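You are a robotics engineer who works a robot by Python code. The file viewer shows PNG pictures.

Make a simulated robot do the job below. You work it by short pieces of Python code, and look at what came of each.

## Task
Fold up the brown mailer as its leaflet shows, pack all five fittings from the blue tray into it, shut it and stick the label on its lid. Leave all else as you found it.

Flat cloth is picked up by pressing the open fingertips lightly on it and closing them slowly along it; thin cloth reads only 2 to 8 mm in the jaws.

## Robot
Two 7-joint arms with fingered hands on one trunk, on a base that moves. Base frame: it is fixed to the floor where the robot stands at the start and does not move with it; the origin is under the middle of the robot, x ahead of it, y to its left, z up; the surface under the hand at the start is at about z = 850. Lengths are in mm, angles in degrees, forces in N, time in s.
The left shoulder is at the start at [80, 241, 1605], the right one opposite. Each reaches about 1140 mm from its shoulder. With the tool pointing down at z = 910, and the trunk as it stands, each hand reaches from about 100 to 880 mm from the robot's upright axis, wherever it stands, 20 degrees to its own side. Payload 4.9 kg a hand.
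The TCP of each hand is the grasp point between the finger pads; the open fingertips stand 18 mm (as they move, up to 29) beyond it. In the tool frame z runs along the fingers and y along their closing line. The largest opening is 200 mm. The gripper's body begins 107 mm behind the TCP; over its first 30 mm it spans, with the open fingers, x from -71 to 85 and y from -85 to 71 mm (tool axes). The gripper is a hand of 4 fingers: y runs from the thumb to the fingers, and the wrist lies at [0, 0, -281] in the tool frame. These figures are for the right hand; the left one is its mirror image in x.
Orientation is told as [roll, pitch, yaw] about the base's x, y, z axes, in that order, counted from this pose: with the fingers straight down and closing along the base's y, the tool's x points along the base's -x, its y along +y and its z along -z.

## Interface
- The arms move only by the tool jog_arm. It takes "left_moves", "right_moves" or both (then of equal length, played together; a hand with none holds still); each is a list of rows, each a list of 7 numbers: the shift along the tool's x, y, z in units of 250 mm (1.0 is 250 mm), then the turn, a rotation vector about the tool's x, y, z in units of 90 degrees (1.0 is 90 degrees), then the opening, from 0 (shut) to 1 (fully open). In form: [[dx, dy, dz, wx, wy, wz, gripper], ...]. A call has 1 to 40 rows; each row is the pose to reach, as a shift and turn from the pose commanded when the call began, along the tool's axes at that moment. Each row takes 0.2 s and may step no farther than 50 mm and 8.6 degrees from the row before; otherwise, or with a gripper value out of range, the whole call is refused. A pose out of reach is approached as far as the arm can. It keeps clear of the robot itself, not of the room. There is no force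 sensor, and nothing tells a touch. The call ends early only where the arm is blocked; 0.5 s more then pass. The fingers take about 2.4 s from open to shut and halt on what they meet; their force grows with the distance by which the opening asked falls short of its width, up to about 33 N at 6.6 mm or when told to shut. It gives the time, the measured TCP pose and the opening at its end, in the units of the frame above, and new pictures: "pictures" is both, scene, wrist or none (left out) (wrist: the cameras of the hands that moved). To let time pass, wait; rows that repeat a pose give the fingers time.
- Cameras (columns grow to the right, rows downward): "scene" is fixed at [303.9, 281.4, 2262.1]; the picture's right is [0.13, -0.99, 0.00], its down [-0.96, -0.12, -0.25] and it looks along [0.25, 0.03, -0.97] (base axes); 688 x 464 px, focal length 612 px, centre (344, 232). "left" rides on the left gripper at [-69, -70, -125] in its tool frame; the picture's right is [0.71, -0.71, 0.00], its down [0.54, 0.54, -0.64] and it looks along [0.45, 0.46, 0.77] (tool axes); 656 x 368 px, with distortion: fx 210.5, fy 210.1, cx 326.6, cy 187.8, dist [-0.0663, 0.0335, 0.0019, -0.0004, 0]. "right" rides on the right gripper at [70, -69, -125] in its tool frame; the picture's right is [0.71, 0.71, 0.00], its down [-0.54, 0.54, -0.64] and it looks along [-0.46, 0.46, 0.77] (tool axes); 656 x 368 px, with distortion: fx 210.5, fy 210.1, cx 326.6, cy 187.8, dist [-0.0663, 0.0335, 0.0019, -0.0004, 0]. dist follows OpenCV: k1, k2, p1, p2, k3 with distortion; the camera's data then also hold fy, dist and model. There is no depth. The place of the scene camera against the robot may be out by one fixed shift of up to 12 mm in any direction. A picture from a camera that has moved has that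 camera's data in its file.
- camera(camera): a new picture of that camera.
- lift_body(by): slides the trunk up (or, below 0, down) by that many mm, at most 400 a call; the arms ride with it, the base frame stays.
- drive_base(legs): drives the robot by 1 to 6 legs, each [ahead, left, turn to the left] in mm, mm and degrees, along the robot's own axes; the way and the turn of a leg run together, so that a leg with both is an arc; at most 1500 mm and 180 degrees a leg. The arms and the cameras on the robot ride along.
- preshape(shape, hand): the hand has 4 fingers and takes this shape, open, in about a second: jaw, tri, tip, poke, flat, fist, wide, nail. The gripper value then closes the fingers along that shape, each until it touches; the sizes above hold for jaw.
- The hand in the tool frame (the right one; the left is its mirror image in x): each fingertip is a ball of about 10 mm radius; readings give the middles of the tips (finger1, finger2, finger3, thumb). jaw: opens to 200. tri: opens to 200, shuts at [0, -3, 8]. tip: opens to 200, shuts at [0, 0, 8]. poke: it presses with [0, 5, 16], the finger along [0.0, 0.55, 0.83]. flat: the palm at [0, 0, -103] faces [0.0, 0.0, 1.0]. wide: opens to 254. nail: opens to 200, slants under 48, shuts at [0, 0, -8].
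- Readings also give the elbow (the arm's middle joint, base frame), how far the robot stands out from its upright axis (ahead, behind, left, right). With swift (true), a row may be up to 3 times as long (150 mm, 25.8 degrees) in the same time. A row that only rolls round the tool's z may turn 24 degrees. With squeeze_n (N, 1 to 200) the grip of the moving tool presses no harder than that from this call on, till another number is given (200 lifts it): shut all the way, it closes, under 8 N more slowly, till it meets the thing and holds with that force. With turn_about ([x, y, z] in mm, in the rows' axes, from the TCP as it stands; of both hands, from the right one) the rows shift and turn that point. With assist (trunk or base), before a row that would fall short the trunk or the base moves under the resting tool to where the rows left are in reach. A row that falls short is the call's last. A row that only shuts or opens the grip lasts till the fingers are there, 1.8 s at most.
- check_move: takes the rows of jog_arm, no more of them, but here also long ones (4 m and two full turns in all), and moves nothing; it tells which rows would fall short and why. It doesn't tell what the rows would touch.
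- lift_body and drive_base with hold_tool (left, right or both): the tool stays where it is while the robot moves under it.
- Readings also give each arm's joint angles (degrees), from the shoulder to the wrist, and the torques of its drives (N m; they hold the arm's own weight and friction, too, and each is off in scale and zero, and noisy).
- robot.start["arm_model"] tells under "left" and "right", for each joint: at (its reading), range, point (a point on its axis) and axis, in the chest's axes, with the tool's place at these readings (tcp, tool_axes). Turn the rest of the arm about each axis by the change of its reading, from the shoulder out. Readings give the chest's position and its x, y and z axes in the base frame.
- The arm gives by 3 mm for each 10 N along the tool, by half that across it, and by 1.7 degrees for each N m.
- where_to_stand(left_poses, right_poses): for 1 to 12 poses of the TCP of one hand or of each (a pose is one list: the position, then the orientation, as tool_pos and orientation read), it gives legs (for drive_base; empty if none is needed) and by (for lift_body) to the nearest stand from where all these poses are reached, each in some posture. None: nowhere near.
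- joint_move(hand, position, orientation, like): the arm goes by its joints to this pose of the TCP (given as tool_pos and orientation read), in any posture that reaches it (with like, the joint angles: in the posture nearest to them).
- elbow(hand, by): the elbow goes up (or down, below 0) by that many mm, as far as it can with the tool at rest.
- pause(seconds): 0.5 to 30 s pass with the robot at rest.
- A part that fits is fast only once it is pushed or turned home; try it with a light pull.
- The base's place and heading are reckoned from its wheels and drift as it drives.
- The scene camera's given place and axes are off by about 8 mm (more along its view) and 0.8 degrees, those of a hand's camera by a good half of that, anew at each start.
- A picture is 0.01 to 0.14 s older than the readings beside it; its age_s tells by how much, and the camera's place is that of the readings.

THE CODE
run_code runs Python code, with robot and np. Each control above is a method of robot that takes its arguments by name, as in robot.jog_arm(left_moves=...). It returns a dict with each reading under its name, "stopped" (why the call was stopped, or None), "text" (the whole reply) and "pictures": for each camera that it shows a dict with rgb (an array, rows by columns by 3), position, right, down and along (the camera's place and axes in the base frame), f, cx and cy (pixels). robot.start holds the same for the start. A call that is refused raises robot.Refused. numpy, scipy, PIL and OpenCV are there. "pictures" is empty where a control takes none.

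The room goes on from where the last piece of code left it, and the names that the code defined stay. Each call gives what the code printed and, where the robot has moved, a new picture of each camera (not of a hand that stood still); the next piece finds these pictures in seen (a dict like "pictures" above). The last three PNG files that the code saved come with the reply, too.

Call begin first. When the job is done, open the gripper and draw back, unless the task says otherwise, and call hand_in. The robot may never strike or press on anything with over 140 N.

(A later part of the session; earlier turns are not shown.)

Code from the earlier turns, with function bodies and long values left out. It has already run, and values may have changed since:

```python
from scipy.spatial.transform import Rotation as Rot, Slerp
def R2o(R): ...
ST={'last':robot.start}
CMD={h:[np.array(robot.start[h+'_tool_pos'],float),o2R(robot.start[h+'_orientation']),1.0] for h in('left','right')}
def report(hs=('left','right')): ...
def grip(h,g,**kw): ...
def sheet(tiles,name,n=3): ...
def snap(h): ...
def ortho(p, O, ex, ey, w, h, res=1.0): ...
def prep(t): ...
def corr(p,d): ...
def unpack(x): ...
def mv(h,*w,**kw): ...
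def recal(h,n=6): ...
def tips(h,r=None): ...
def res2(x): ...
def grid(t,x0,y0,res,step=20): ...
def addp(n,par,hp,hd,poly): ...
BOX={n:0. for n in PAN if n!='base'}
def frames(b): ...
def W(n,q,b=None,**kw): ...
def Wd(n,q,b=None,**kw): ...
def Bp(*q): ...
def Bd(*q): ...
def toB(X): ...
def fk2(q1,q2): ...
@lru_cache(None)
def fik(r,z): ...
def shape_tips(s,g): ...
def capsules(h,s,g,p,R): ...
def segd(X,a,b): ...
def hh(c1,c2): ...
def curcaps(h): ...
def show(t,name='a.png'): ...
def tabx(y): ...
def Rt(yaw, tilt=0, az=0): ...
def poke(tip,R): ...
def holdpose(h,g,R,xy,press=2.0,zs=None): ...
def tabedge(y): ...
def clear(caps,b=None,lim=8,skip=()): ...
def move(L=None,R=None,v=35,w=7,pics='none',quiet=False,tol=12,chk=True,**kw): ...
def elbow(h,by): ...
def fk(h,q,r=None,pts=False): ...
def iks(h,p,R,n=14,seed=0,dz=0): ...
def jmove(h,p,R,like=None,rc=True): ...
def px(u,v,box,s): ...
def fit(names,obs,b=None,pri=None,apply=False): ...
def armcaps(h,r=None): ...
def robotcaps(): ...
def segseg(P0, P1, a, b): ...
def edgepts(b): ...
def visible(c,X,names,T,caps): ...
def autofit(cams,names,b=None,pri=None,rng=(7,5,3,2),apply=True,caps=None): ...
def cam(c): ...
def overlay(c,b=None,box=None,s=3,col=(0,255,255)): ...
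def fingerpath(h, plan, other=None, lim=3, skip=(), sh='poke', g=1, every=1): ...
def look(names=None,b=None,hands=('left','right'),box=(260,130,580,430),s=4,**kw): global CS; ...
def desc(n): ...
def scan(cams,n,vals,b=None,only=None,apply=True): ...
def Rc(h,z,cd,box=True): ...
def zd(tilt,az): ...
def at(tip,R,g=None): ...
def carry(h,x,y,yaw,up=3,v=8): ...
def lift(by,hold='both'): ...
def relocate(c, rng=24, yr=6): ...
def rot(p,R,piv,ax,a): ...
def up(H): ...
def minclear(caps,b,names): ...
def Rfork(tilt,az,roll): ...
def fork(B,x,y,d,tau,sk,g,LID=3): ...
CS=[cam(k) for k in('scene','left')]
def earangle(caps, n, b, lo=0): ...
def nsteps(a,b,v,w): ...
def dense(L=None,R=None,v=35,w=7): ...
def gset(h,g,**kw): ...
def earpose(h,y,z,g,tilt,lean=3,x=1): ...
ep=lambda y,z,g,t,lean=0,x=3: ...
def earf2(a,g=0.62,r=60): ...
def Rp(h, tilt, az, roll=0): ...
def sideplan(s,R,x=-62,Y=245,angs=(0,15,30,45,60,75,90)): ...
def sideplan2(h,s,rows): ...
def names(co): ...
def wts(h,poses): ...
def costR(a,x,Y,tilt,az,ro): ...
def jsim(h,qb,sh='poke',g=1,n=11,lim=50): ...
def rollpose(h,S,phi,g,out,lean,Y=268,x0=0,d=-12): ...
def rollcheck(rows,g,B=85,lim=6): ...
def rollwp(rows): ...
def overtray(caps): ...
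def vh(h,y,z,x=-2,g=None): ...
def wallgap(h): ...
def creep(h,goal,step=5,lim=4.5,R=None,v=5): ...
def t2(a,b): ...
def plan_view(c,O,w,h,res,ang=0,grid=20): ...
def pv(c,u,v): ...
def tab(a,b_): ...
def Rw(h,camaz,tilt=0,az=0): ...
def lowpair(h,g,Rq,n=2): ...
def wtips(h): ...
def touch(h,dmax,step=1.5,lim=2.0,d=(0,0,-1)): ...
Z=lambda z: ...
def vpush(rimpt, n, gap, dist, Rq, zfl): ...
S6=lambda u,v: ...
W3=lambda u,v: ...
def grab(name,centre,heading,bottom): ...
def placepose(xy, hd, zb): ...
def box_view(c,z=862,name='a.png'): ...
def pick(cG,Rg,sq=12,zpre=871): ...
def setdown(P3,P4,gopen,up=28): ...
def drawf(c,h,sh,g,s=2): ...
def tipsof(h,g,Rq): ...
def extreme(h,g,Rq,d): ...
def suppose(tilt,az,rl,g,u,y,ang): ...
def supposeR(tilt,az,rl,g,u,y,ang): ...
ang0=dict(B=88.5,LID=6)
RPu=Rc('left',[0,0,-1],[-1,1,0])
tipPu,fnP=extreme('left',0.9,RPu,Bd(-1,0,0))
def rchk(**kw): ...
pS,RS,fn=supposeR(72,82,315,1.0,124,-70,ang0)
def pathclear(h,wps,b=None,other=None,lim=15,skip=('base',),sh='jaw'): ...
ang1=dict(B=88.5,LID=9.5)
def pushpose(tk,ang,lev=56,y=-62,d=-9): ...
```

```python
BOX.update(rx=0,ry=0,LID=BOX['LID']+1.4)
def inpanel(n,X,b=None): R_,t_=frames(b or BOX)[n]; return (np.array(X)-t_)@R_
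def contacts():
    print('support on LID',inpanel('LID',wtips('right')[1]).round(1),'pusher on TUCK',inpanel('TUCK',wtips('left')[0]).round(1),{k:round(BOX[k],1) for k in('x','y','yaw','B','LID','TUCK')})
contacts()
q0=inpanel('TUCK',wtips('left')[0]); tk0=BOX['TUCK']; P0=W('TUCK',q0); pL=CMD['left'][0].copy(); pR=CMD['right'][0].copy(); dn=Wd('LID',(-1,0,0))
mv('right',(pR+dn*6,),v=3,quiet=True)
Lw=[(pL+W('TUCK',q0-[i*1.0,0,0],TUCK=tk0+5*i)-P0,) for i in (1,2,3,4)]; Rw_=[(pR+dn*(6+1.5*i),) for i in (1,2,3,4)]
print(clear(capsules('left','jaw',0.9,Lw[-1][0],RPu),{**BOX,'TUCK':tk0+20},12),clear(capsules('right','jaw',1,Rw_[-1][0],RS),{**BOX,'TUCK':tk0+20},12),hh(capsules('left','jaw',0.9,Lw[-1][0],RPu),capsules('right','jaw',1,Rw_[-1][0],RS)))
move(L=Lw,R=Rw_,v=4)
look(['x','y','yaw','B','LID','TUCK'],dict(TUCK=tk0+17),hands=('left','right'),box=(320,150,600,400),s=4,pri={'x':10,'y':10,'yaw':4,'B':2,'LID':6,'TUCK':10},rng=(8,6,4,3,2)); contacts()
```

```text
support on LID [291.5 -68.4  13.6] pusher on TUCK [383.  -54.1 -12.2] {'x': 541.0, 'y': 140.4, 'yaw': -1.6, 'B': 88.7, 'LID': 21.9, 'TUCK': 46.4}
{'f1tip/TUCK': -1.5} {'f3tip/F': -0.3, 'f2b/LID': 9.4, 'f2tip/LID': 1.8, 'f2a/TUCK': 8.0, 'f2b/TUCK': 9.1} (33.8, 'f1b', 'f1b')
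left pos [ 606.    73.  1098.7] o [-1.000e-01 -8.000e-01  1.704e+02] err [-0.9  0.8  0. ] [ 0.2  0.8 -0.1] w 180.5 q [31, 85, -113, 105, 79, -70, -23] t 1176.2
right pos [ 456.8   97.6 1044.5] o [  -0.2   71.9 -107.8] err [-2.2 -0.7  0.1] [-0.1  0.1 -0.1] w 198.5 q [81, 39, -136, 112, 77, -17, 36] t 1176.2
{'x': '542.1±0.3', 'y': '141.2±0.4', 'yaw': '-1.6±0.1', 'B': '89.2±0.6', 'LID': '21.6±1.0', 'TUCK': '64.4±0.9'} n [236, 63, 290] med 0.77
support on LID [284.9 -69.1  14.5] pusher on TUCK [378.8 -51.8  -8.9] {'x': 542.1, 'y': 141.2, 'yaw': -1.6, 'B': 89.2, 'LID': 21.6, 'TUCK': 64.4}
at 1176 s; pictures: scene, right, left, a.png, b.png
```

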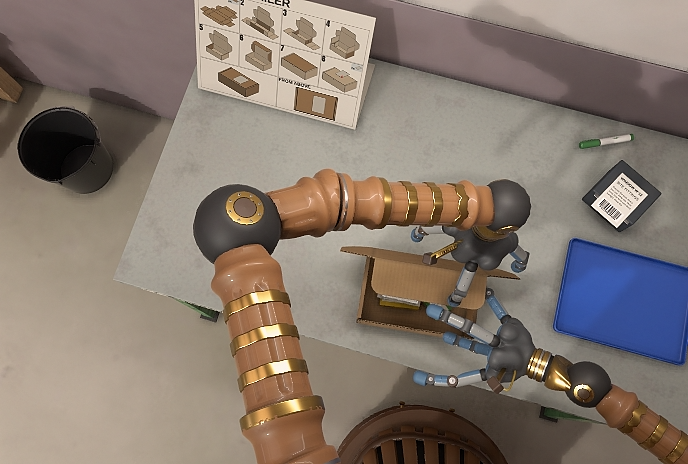

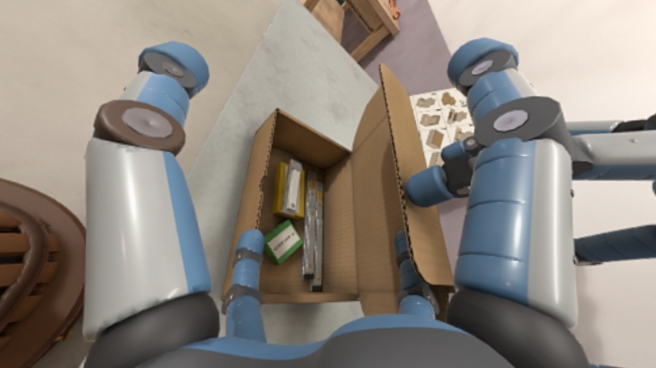

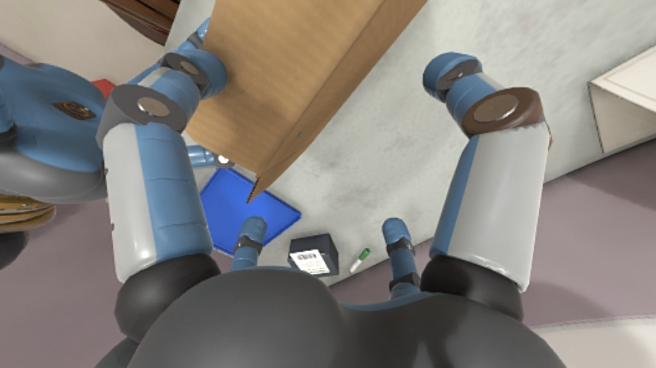

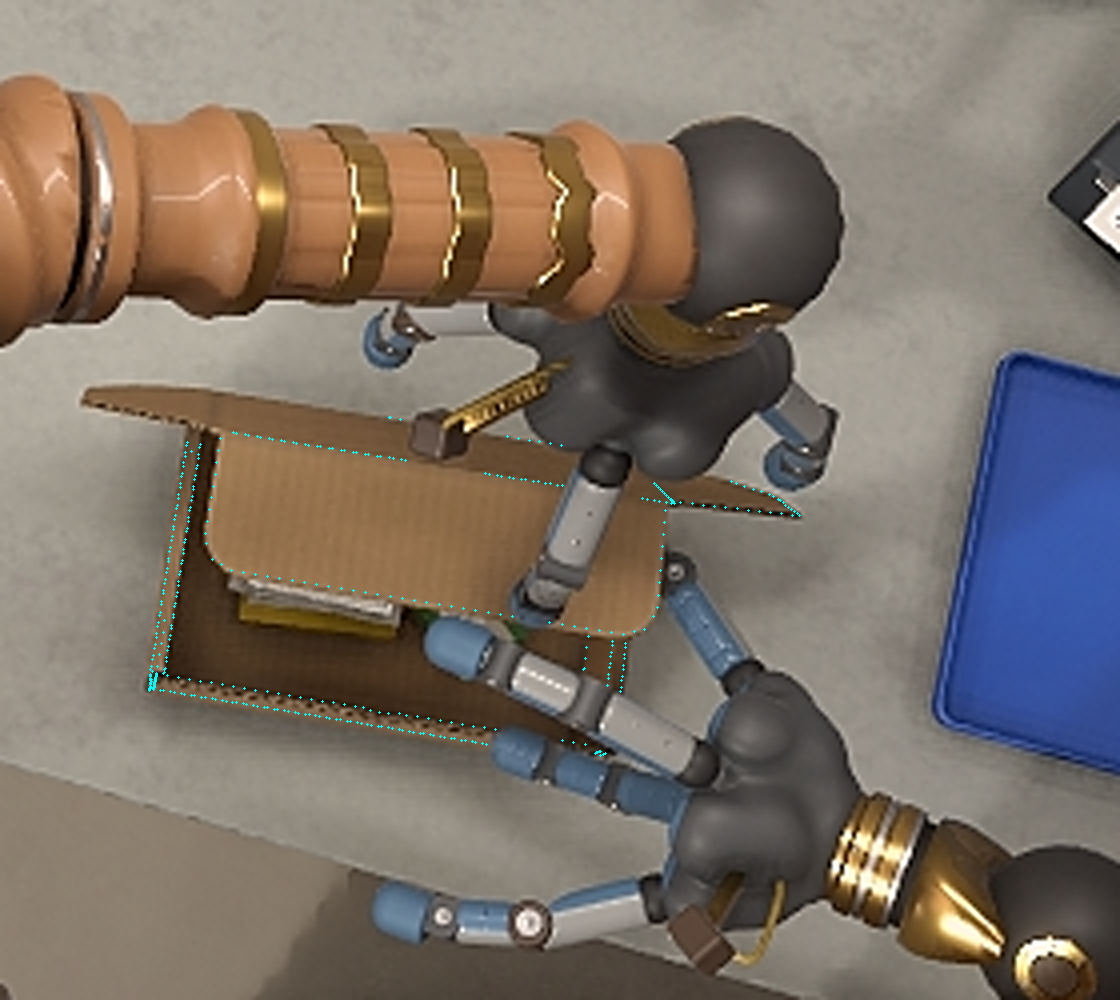

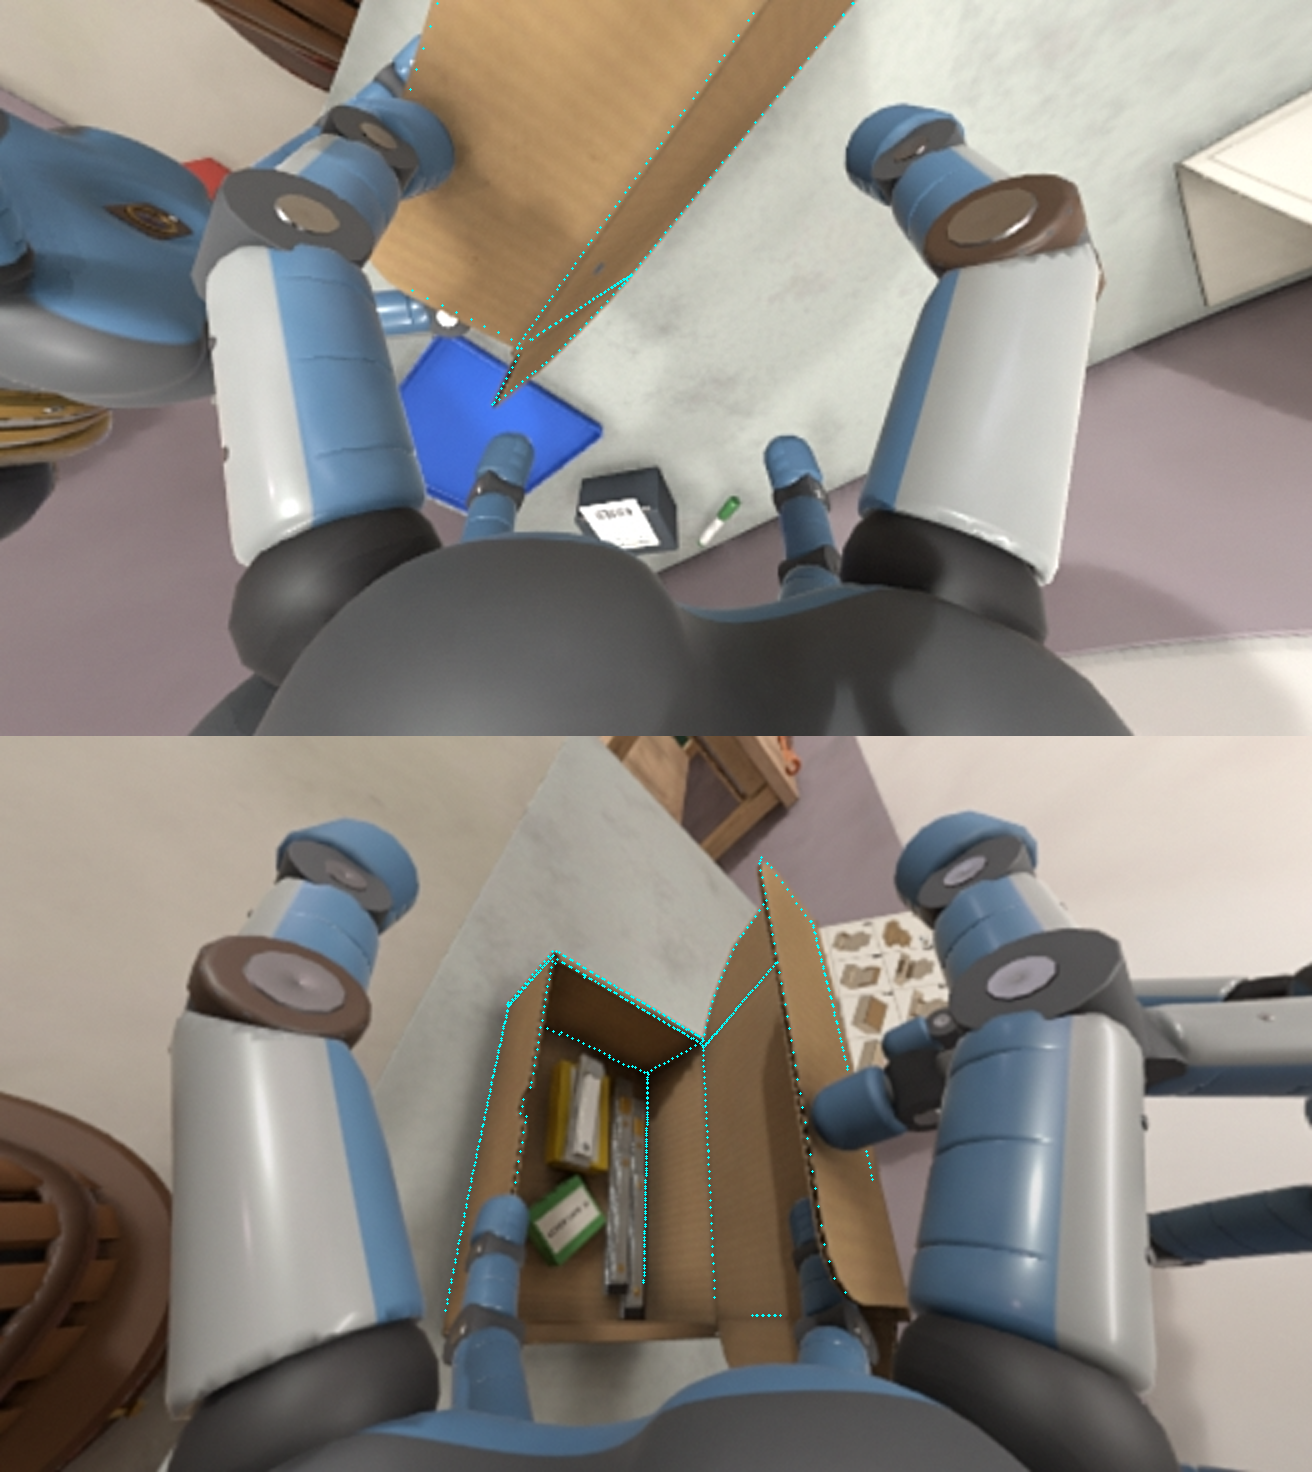

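```python
pR,RR_,_=CMD['right']; tS=pR+RR_@[0,110,8]; res=[]
for a1 in (0,6,12,18):
  for a2 in (0,5,10,15):
    for dd in (0,6,12):
      for dy in (0,-12):
        Q=Rot.from_rotvec(Bd(0,1,0)*np.radians(a2)).as_matrix()@Rot.from_rotvec(Bd(1,0,0)*np.radians(a1)).as_matrix()
        p_=tS+dn*dd+Bd(0,dy,0)+Q@(pR-tS); Rq=Q@RR_; d=clear(capsules('right','jaw',1,p_,Rq),{**BOX,'TUCK':92},15,('base',)); d.pop('f2tip/LID',0)
        res.append((min(d.values()) if d else 15,a1,a2,dd,dy,sorted(d,key=d.get)[:3],p_,Rq))
res.sort(key=lambda r:-r[0])
for r_ in res[:12]: print(r_[:6],rchk(R=[(r_[6],r_[7])])[:60])
```

```text
(11.4, 18, 5, 6, -12, ['f3tip/F', 'f2b/LID']) every row is in reach
(11.1, 18, 5, 6, 0, ['f2a/TUCK', 'f3tip/F', 'f2b/LID']) every row is in reach
(11.0, 18, 5, 0, -12, ['f2b/TUCK', 'f2b/LID', 'f2a/TUCK']) every row is in reach
(11.0, 18, 10, 6, -12, ['f2b/LID', 'f2b/TUCK']) every row is in reach
(11.0, 18, 10, 12, 0, ['f2b/LID', 'f2a/TUCK']) every row is in reach
(11.0, 18, 10, 12, -12, ['f2b/LID']) every row is in reach
(10.4, 18, 15, 6, -12, ['f2b/LID', 'f2b/TUCK']) every row is in reach
(10.4, 18, 15, 12, 0, ['f2b/LID', 'f2a/TUCK', 'f2b/TUCK']) every row is in reach
(10.4, 18, 15, 12, -12, ['f2b/LID']) every row is in reach
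(9.8, 12, 10, 6, -12, ['f2b/LID', 'f2b/TUCK', 'f2a/TUCK']) every row is in reach
(9.8, 12, 10, 12, -12, ['f2b/LID', 'f2b/WR', 'f2tip/WR']) every row is in reach
(9.6, 12, 5, 6, -12, ['f3tip/F', 'f2b/LID', 'f2b/TUCK']) every row is in reach
at 1176 s; pictures: scene
```

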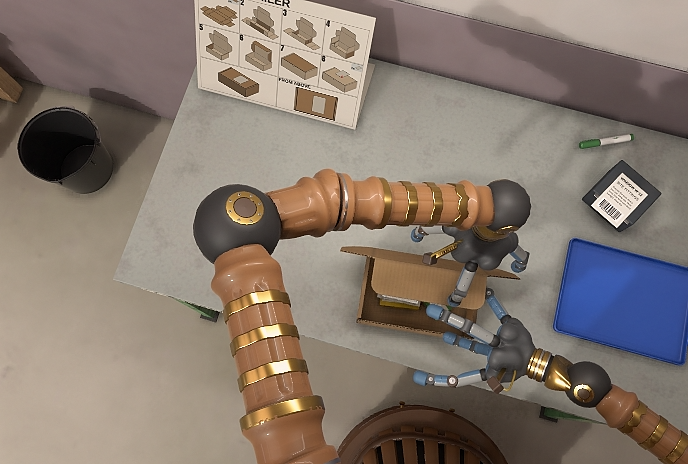

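```python
def supp2(f):
    Q=Rot.from_rotvec(Bd(0,1,0)*np.radians(6*f)).as_matrix()@Rot.from_rotvec(Bd(1,0,0)*np.radians(14*f)).as_matrix()
    return tS+dn*6*f+Q@(pR-tS),Q@RR_
q0=inpanel('TUCK',wtips('left')[0]); tk0=BOX['TUCK']; P0=W('TUCK',q0); pL=CMD['left'][0].copy()
Lw=[(pL+W('TUCK',q0-[i*0.6,0,0],TUCK=tk0+5*i)-P0,) for i in range(1,7)]
c2_=capsules('right','jaw',1,*supp2(1))
print([hh(capsules('left','jaw',0.9,w_[0],RPu),c2_)[0] for w_ in [(pL,)]+Lw],clear(capsules('left','jaw',0.9,Lw[-1][0],RPu),{**BOX,'TUCK':tk0+30},15),clear(c2_,{**BOX,'TUCK':tk0+30},12))
assert hh(capsules('left','jaw',0.9,pL,RPu),c2_)[0]>12
mv('right',*[supp2(f) for f in (.25,.5,.75,1)],v=6,w=2)
mv('left',*Lw,v=4)
look(['x','y','yaw','B','LID','TUCK'],dict(TUCK=tk0+28),hands=('left','right'),box=(320,150,600,400),s=4,pri={'x':10,'y':10,'yaw':4,'B':2,'LID':6,'TUCK':10},rng=(8,6,4,3,2)); contacts()
```

```text
[14.6, 15.6, 17.8, 20.8, 24.4, 28.5, 32.7] {'f1tip/TUCK': -4.0, 'f2tip/WR': 11.9} {'f2b/LID': 10.7, 'f2tip/LID': 2.0, 'f2a/TUCK': 6.2, 'f2b/TUCK': 7.1}
right pos [ 462.7   98.  1056.5] o [ -57.    78.4 -163.6] err [0.2 1.1 1. ] [-0.2  0.2  0.2] w 198.8 q [92, 32, -139, 105, 118, -26, -1] t 1178.9
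left pos [ 610.4   72.3 1070.2] o [-1.000e-01 -7.000e-01  1.702e+02] err [-0.8  0.2  1.8] [ 0.2  0.7 -0.3] w 180.2 q [30, 82, -114, 102, 77, -69, -24] t 1181.8
{'x': '540.5±0.4', 'y': '142.0±0.4', 'yaw': '-1.8±0.2', 'B': '88.1±0.8', 'LID': '23.4±1.1', 'TUCK': '90.1±1.2'} n [268, 66, 258] med 0.63
support on LID [278.6 -67.5  11. ] pusher on TUCK [371.3 -53.1  -6. ] {'x': 540.5, 'y': 142.0, 'yaw': -1.8, 'B': 88.1, 'LID': 23.4, 'TUCK': 90.1}
at 1182 s; pictures: scene, right, left, a.png, b.png
```

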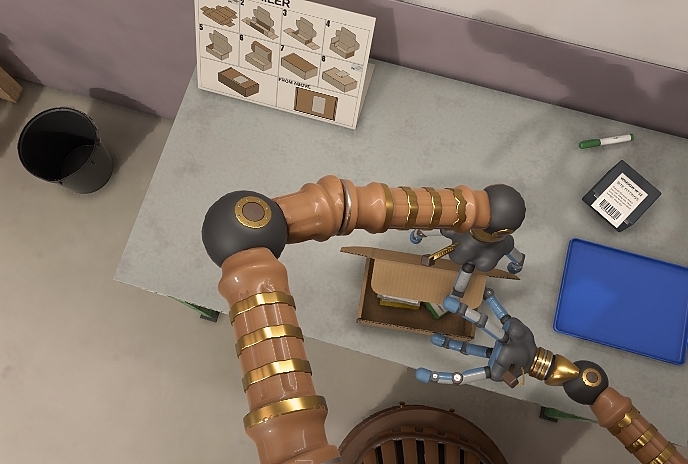

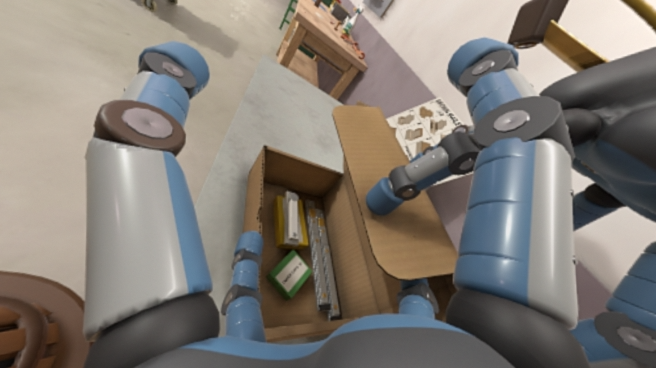

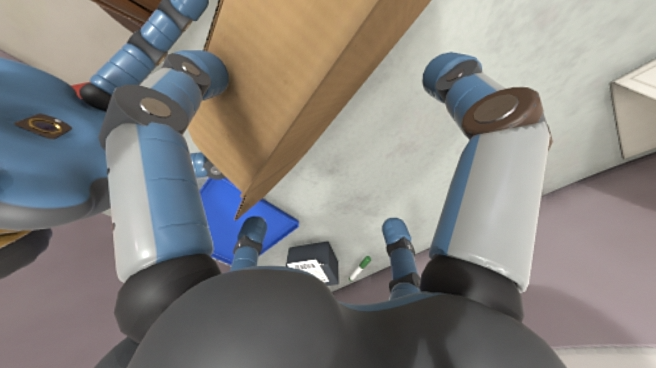

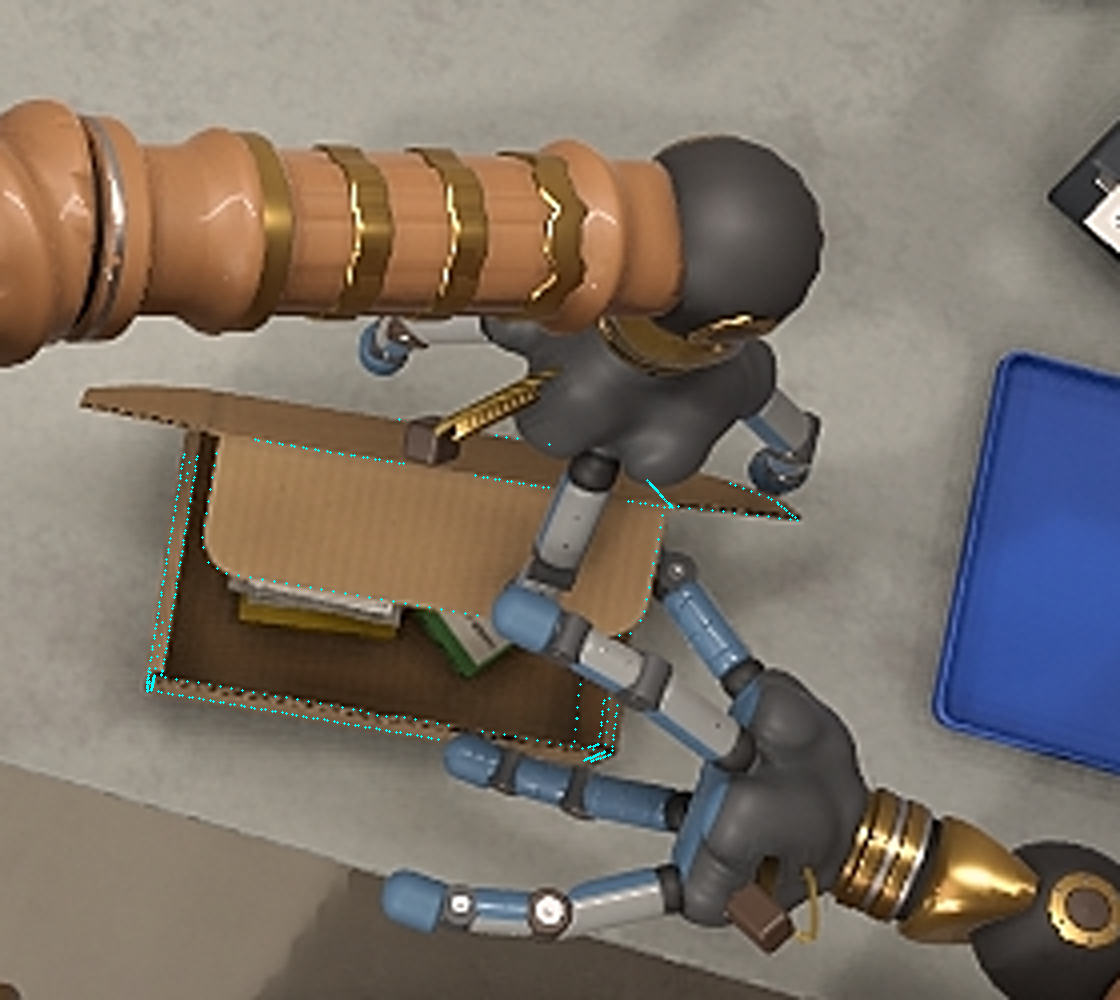

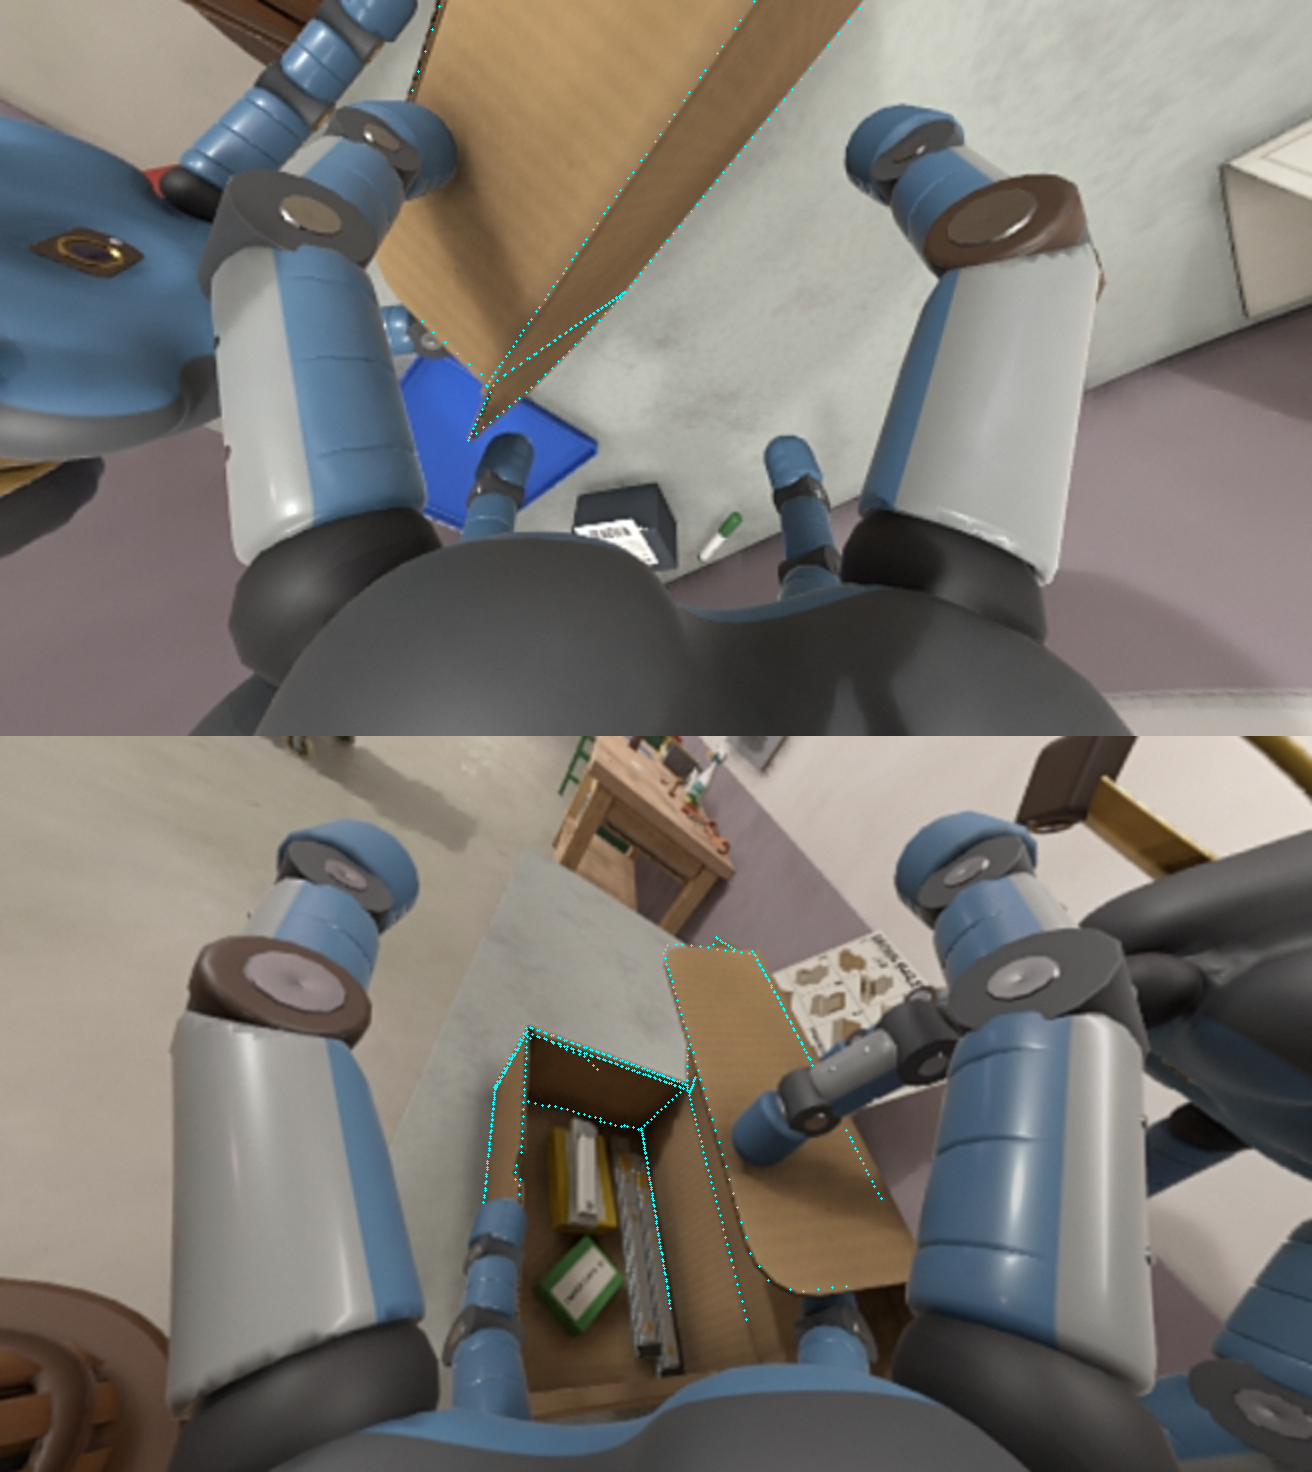

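```python
ST['last']=robot.pause(seconds=4)
mv('left',*Lw[::-1],(pL,),v=8,quiet=True)
mv('right',*[supp2(f) for f in (.5,0)],(pR+Z(4),),v=10,w=4,quiet=True)
mv('left',(pL+[6,0,22],),(pL+[25,0,50],),(pL+[70,0,85],),(pL+[90,30,130],),v=10,quiet=True)
mv('right',(pR+[-30,-20,15],),(pR+[-30,-110,40],),v=12)
look(['x','y','yaw','B','LID','TUCK'],dict(B=87,LID=8,TUCK=62),hands=('left','right'),box=(320,150,600,400),s=4,pri={'x':10,'y':10,'yaw':4,'B':2,'LID':10,'TUCK':15},rng=(12,8,6,4,3,2))
```

```text
right pos [ 430.1  -11.3 1085.4] o [  -0.8   72.1 -108.4] err [1.1 0.4 1. ] [ 0.2  0.2 -0.1] w 198.7 q [89, 54, -141, 121, 105, -15, 13] t 1196.5
{'x': '542.0±0.3', 'y': '139.8±0.4', 'yaw': '-1.3±0.1', 'B': '90.1±0.7', 'LID': '9.4±1.0', 'TUCK': '57.0±0.7'} n [335, 112, 479] med 0.92
at 1196 s; pictures: scene, right, left, a.png, b.png
```

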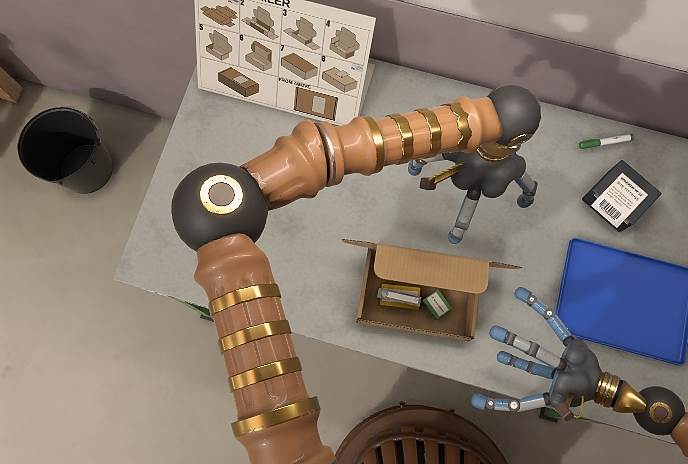

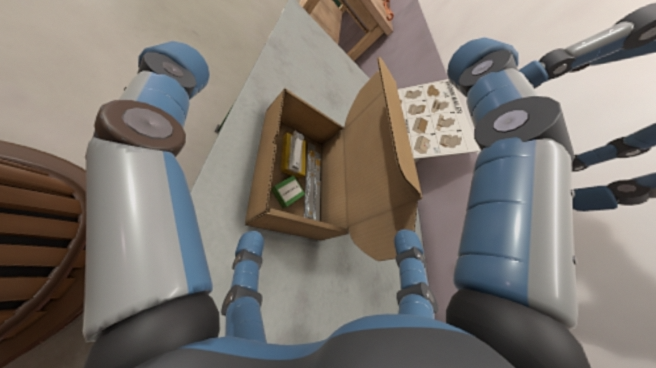

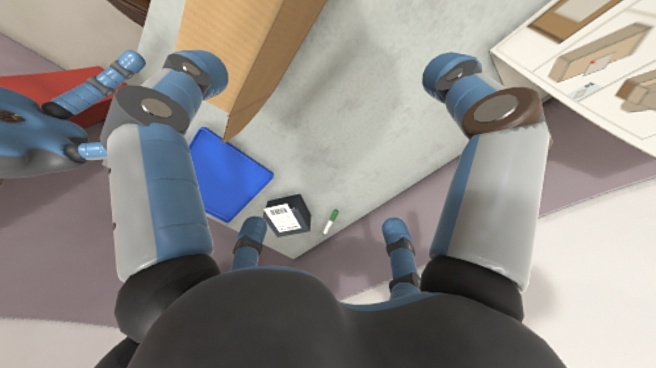

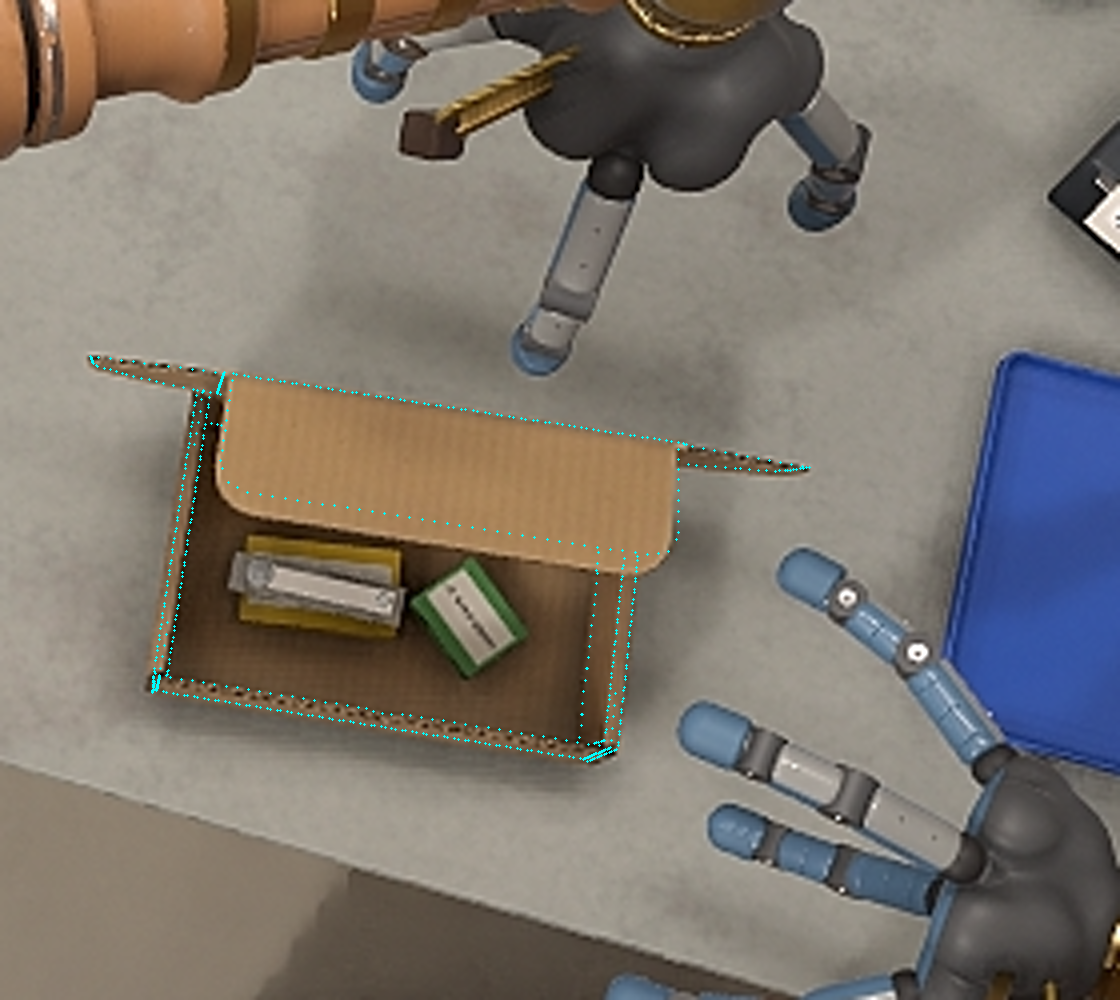

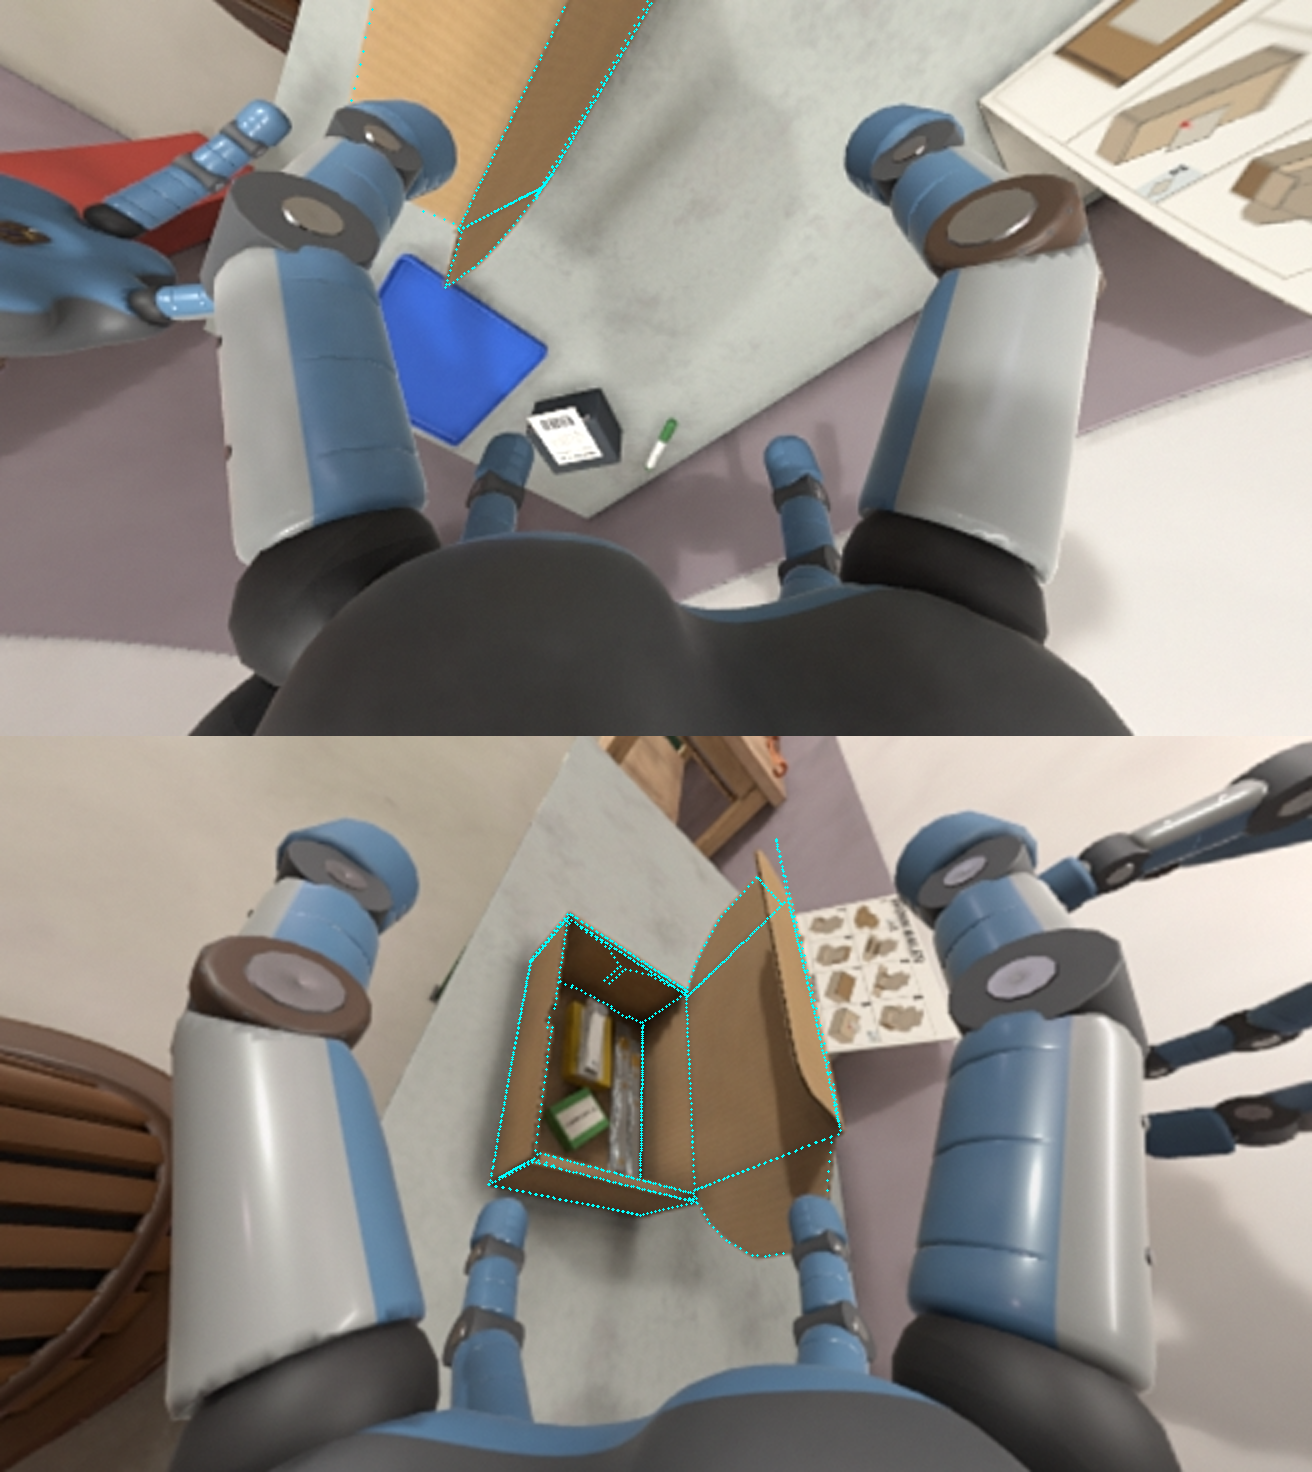

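```python
autofit(CS,['x','y','yaw','B','LID','TUCK'],{**BOX,'TUCK':72},pri={'x':4,'y':4,'yaw':2,'B':2,'LID':4,'TUCK':10},rng=(4,3,2))
def clamp(h,th,tau=30,u=110,lev=46,ang={},cd='out'):
    s_=1 if h=='left' else -1; k='WL' if s_>0 else 'WR'; a={**ang,k:th}; t=np.radians(tau)
    z=Wd(k,(-np.cos(t),-s_*np.sin(t),0),**a); c_={'out':Wd(k,(0,s_,0),**a),'back':Wd(k,(0,0,-1),**a),'front':Wd(k,(0,0,1),**a)}[cd]
    Rq=Rc(h,z,c_,box=False); return at(W(k,(160+u,s_*(116.5+lev),0),**a),Rq)[:2]
for tau in (10,20,30,40):
    for th in (0,60,75,90):
        b={**BOX,'WL':th,'WR':th}; cl=capsules('left','jaw',0.05,*clamp('left',th,tau)); cr=capsules('right','jaw',0.05,*clamp('right',th,tau))
        d=clear(cl,b,12,('WL',)); print(tau,th,min(d.items(),key=lambda kv:kv[1]) if d else None,hh(cl,cr))
for cd in ('out','back','front'):
  for h in ('left','right'):
    for th in (0,75):
        s_=iks(h,*clamp(h,th,25,cd=cd),n=10); s_=[x_ for x_ in s_ if x_[1][1]>30 and x_[1][2]<-60 and x_[1][5]<0]; print(cd,h,th,s_[:1])
```

```text
{'x': '542.1±0.3', 'y': '139.8±0.4', 'yaw': '-1.3±0.1', 'B': '90.2±0.6', 'LID': '9.3±0.9', 'TUCK': '70.0±0.7'} n [367, 111, 488] med 0.94
10 0 ('f2a/TUCK', 11.0) (232.7, 'palm', 'palm')
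10 60 ('f2a/TUCK', -10.5) (156.0, 'palm', 'palm')
10 75 ('f2a/TUCK', -10.7) (132.1, 'palm', 'palm')
10 90 ('f2b/TUCK', -9.7) (93.0, 'palm', 'palm')
20 0 None (267.6, 'f2a', 'f2a')
20 60 ('f2a/TUCK', -11.0) (174.5, 'f2a', 'f2a')
20 75 ('f2a/TUCK', -10.6) (143.6, 'palm', 'palm')
20 90 ('f2b/TUCK', -10.8) (93.0, 'palm', 'palm')
30 0 None (280.3, 'f2b', 'f2b')
30 60 ('f2a/TUCK', -10.8) (185.4, 'f2a', 'f2a')
30 75 ('f2a/TUCK', -10.5) (154.5, 'palm', 'palm')
30 90 ('f2a/TUCK', -10.9) (93.0, 'palm', 'palm')
40 0 None (288.7, 'f2tip', 'f2tip')
40 60 ('f2a/TUCK', -6.3) (196.4, 'f2a', 'f2a')
40 75 ('f2a/TUCK', -11.6) (164.3, 'palm', 'palm')
40 90 ('f2a/TUCK', -10.9) (93.0, 'palm', 'palm')
out left 0 []
out left 75 [(3, [104, 40, -124, 126, 21, -67, -27], [46.0, 508.0, 1238.0])]
out right 0 [(0, [18, 101, -147, 109, 32, -11, 0], [509.0, -362.0, 1647.0])]
out right 75 [(14, [16, 83, -133, 119, 23, -72, 71], [509.0, -338.0, 1508.0])]
back left 0 []
back left 75 [(0, [52, 92, -147, 126, 2, -48, -28], [372.0, 578.0, 1579.0])]
back right 0 [(4, [52, 49, -101, 109, 53, -68, -168], [314.0, -482.0, 1295.0])]
back right 75 [(1, [2, 95, -146, 119, 26, -63, 1], [528.0, -238.0, 1596.0])]
front left 0 [(24, [80, 33, -82, 103, 57, -91, -35], [163.0, 476.0, 1224.0])]
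front left 75 []
front right 0 [(33, [55, 32, -89, 109, 44, -82, -1], [249.0, -413.0, 1214.0])]
front right 75 []
at 1196 s; pictures: none, as the robot has not moved
```

```python
def clamp(h,th,tau=30,u=110,lev=46,lean=0,ang={},cd='out'):
    s_=1 if h=='left' else -1; k='WL' if s_>0 else 'WR'; a={**ang,k:th}; t=np.radians(tau)
    z=Wd(k,(-np.cos(t),-s_*np.sin(t),np.tan(np.radians(lean))),**a); z/=np.linalg.norm(z)
    c_={'out':Wd(k,(-np.sin(t),s_*np.cos(t),0),**a),'in':Wd(k,(np.sin(t),-s_*np.cos(t),0),**a),'back':Wd(k,(0,0,-1),**a),'front':Wd(k,(0,0,1),**a)}[cd]
    Rq=Rc(h,z,c_,box=False); return at(W(k,(160+u,s_*(116.5+lev),0),**a),Rq)[:2]
for tau in (15,30,45):
  for lean in (0,12):
    for u,lev in ((112,48),(95,48)):
        out=[]
        for th in range(0,91,5):
            b={**BOX,'WL':th}; d=clear(capsules('left','jaw',0.18,*clamp('left',th,tau,u,lev,lean)),b,12,('WL','base'))
            if d and min(d.values())<3: break
        d0=clear(capsules('left','jaw',0.05,*clamp('left',0,tau,u,lev,lean)),{**BOX},8,('base',))
        print(tau,lean,u,lev,'first hit',th,min(d,key=d.get) if d else '',{k:v for k,v in d0.items() if 'tip' not in k})
for h in ('left','right'): print(h,R2o(CMD[h][1]).round(),CMD[h][0].round())
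```

```text
15 0 112 48 first hit 10 f2a/TUCK {}
15 0 95 48 first hit 20 f2a/TUCK {}
15 12 112 48 first hit 20 f2b/TUCK {}
15 12 95 48 first hit 20 f2a/TUCK {}
30 0 112 48 first hit 30 f2a/TUCK {}
30 0 95 48 first hit 40 f2a/TUCK {}
30 12 112 48 first hit 40 f2b/TUCK {}
30 12 95 48 first hit 40 f2a/TUCK {}
45 0 112 48 first hit 50 f2a/TUCK {}
45 0 95 48 first hit 65 f2a/TUCK {}
45 12 112 48 first hit 55 f2b/TUCK {}
45 12 95 48 first hit 65 f2a/TUCK {}
left [  0.   0. 170.] [ 697.  102. 1229.]
right [   0.   72. -108.] [ 429.  -12. 1084.]
at 1196 s; pictures: none, as the robot has not moved
```

```python
angW=dict(LID=6)
def apprclamp(h,cd):
    p_,Rq=clamp(h,0,45,95,48,0,{},cd); return p_,Rq,p_-Rq[:,2]*90
for cd in ('out','front','back','in'):
    p_,Rq,pa=apprclamp('left',cd)
    Lw=[(np.array([700,330,1240.]),None,0.2),(pa+[20,30,60],Rq),(pa,Rq),(p_,Rq)]+[clamp('left',t_,45,95,48,0,angW,cd) for t_ in (20,40,60)]
    print('L',cd,rchk(L=Lw))
    p_,Rq,pa=apprclamp('right',cd)
    Rw_=[(np.array([450,-90,1110.]),None,0.2),(pa+[-20,-30,30],Rq),(pa,Rq),(p_,Rq)]+[clamp('right',t_,45,95,48,0,angW,cd) for t_ in (20,40,60)]
    print('R',cd,rchk(R=Rw_))
```

```text
L out every row is in reach
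R out every row is in reach
L front every row is in reach
R front every row is in reach
L back left hand would fall short: row 21, 22, 23, 24, 25, 26, 27, 28, 29, 30, 31 (row 21: joint 7 at its end (1 is at the shoulder); short by 11.0 mm and 10.0 degrees; another 
R back right hand would fall short: row 33 (row 33: joint 3, 5 at its end (1 is at the shoulder); short by 9.0 mm and 10.0 degrees; another posture of the arm reaches the last p
L in every row is in reach
R in every row is in reach
at 1196 s; pictures: scene
```

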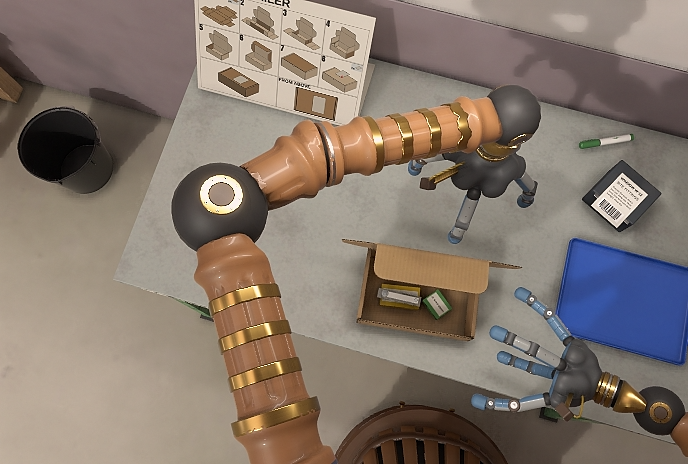

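```python
cd='front'
pl,Rl,pal=apprclamp('left',cd); pr,Rr,par=apprclamp('right',cd)
Lw=[(np.array([700,330,1240.]),None,0.24),(pal+[20,30,60],Rl),(pal,Rl),(pl,Rl)]
Rw_=[(np.array([450,-90,1110.]),None,0.24),(par+[-20,-30,30],Rr),(par,Rr),(pr,Rr)]
a_=pathclear('left',Lw); b_=pathclear('right',Rw_); print(a_,b_)
assert min(list(a_[0].values())+list(b_[0].values())+[99])>5
mv('left',*Lw[:3],v=28,w=7); mv('right',*Rw_[:3],v=25,w=7); gset('left',0.24); gset('right',0.24)
look(['x','y','yaw','B','LID','TUCK'],hands=('left','right'),box=(300,150,600,400),s=4,pri={'x':3,'y':3,'yaw':2,'B':2,'LID':3,'TUCK':5},rng=(4,3,2))
```

```text
({'f1tip/WL': 13.1, 'f2tip/WL': 13.1, 'f3tip/WL': 13.1, 'thtip/WL': 13.1}, (1000000000.0,)) ({'f1tip/WR': 13.1, 'f2tip/WR': 13.1, 'f3tip/WR': 13.1, 'thtip/WR': 13.1}, (1000000000.0,))
left pos [ 601.3  372.5 1091.7] o [  41.2  -22.1 -148.6] err [ 0.4  0.2 -0.8] [-0. -0.  0.] w 48.5 q [82, 66, -105, 91, 113, -64, -52] t 1202.9
right pos [ 590.2  -94.3 1093.5] o [ 41.   22.1 -34.2] err [-0.1  0.8  1. ] [-0.1  0.1 -0.2] w 47.3 q [64, 68, -116, 110, 90, -36, -11] t 1209.1
left tips [[-34, 0, 9], [0, 34, 8], [34, 1, 8], [0, -33, 8]]
right tips [[34, 0, 7], [0, 34, 8], [-33, 0, 8], [1, -34, 8]]
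{'x': '542.0±0.4', 'y': '141.5±0.3', 'yaw': '-1.4±0.1', 'B': '91.1±0.5', 'LID': '7.6±0.7', 'TUCK': '75.3±0.9'} n [386, 335, 334] med 0.83
at 1211 s; pictures: scene, right, left, a.png, b.png
```

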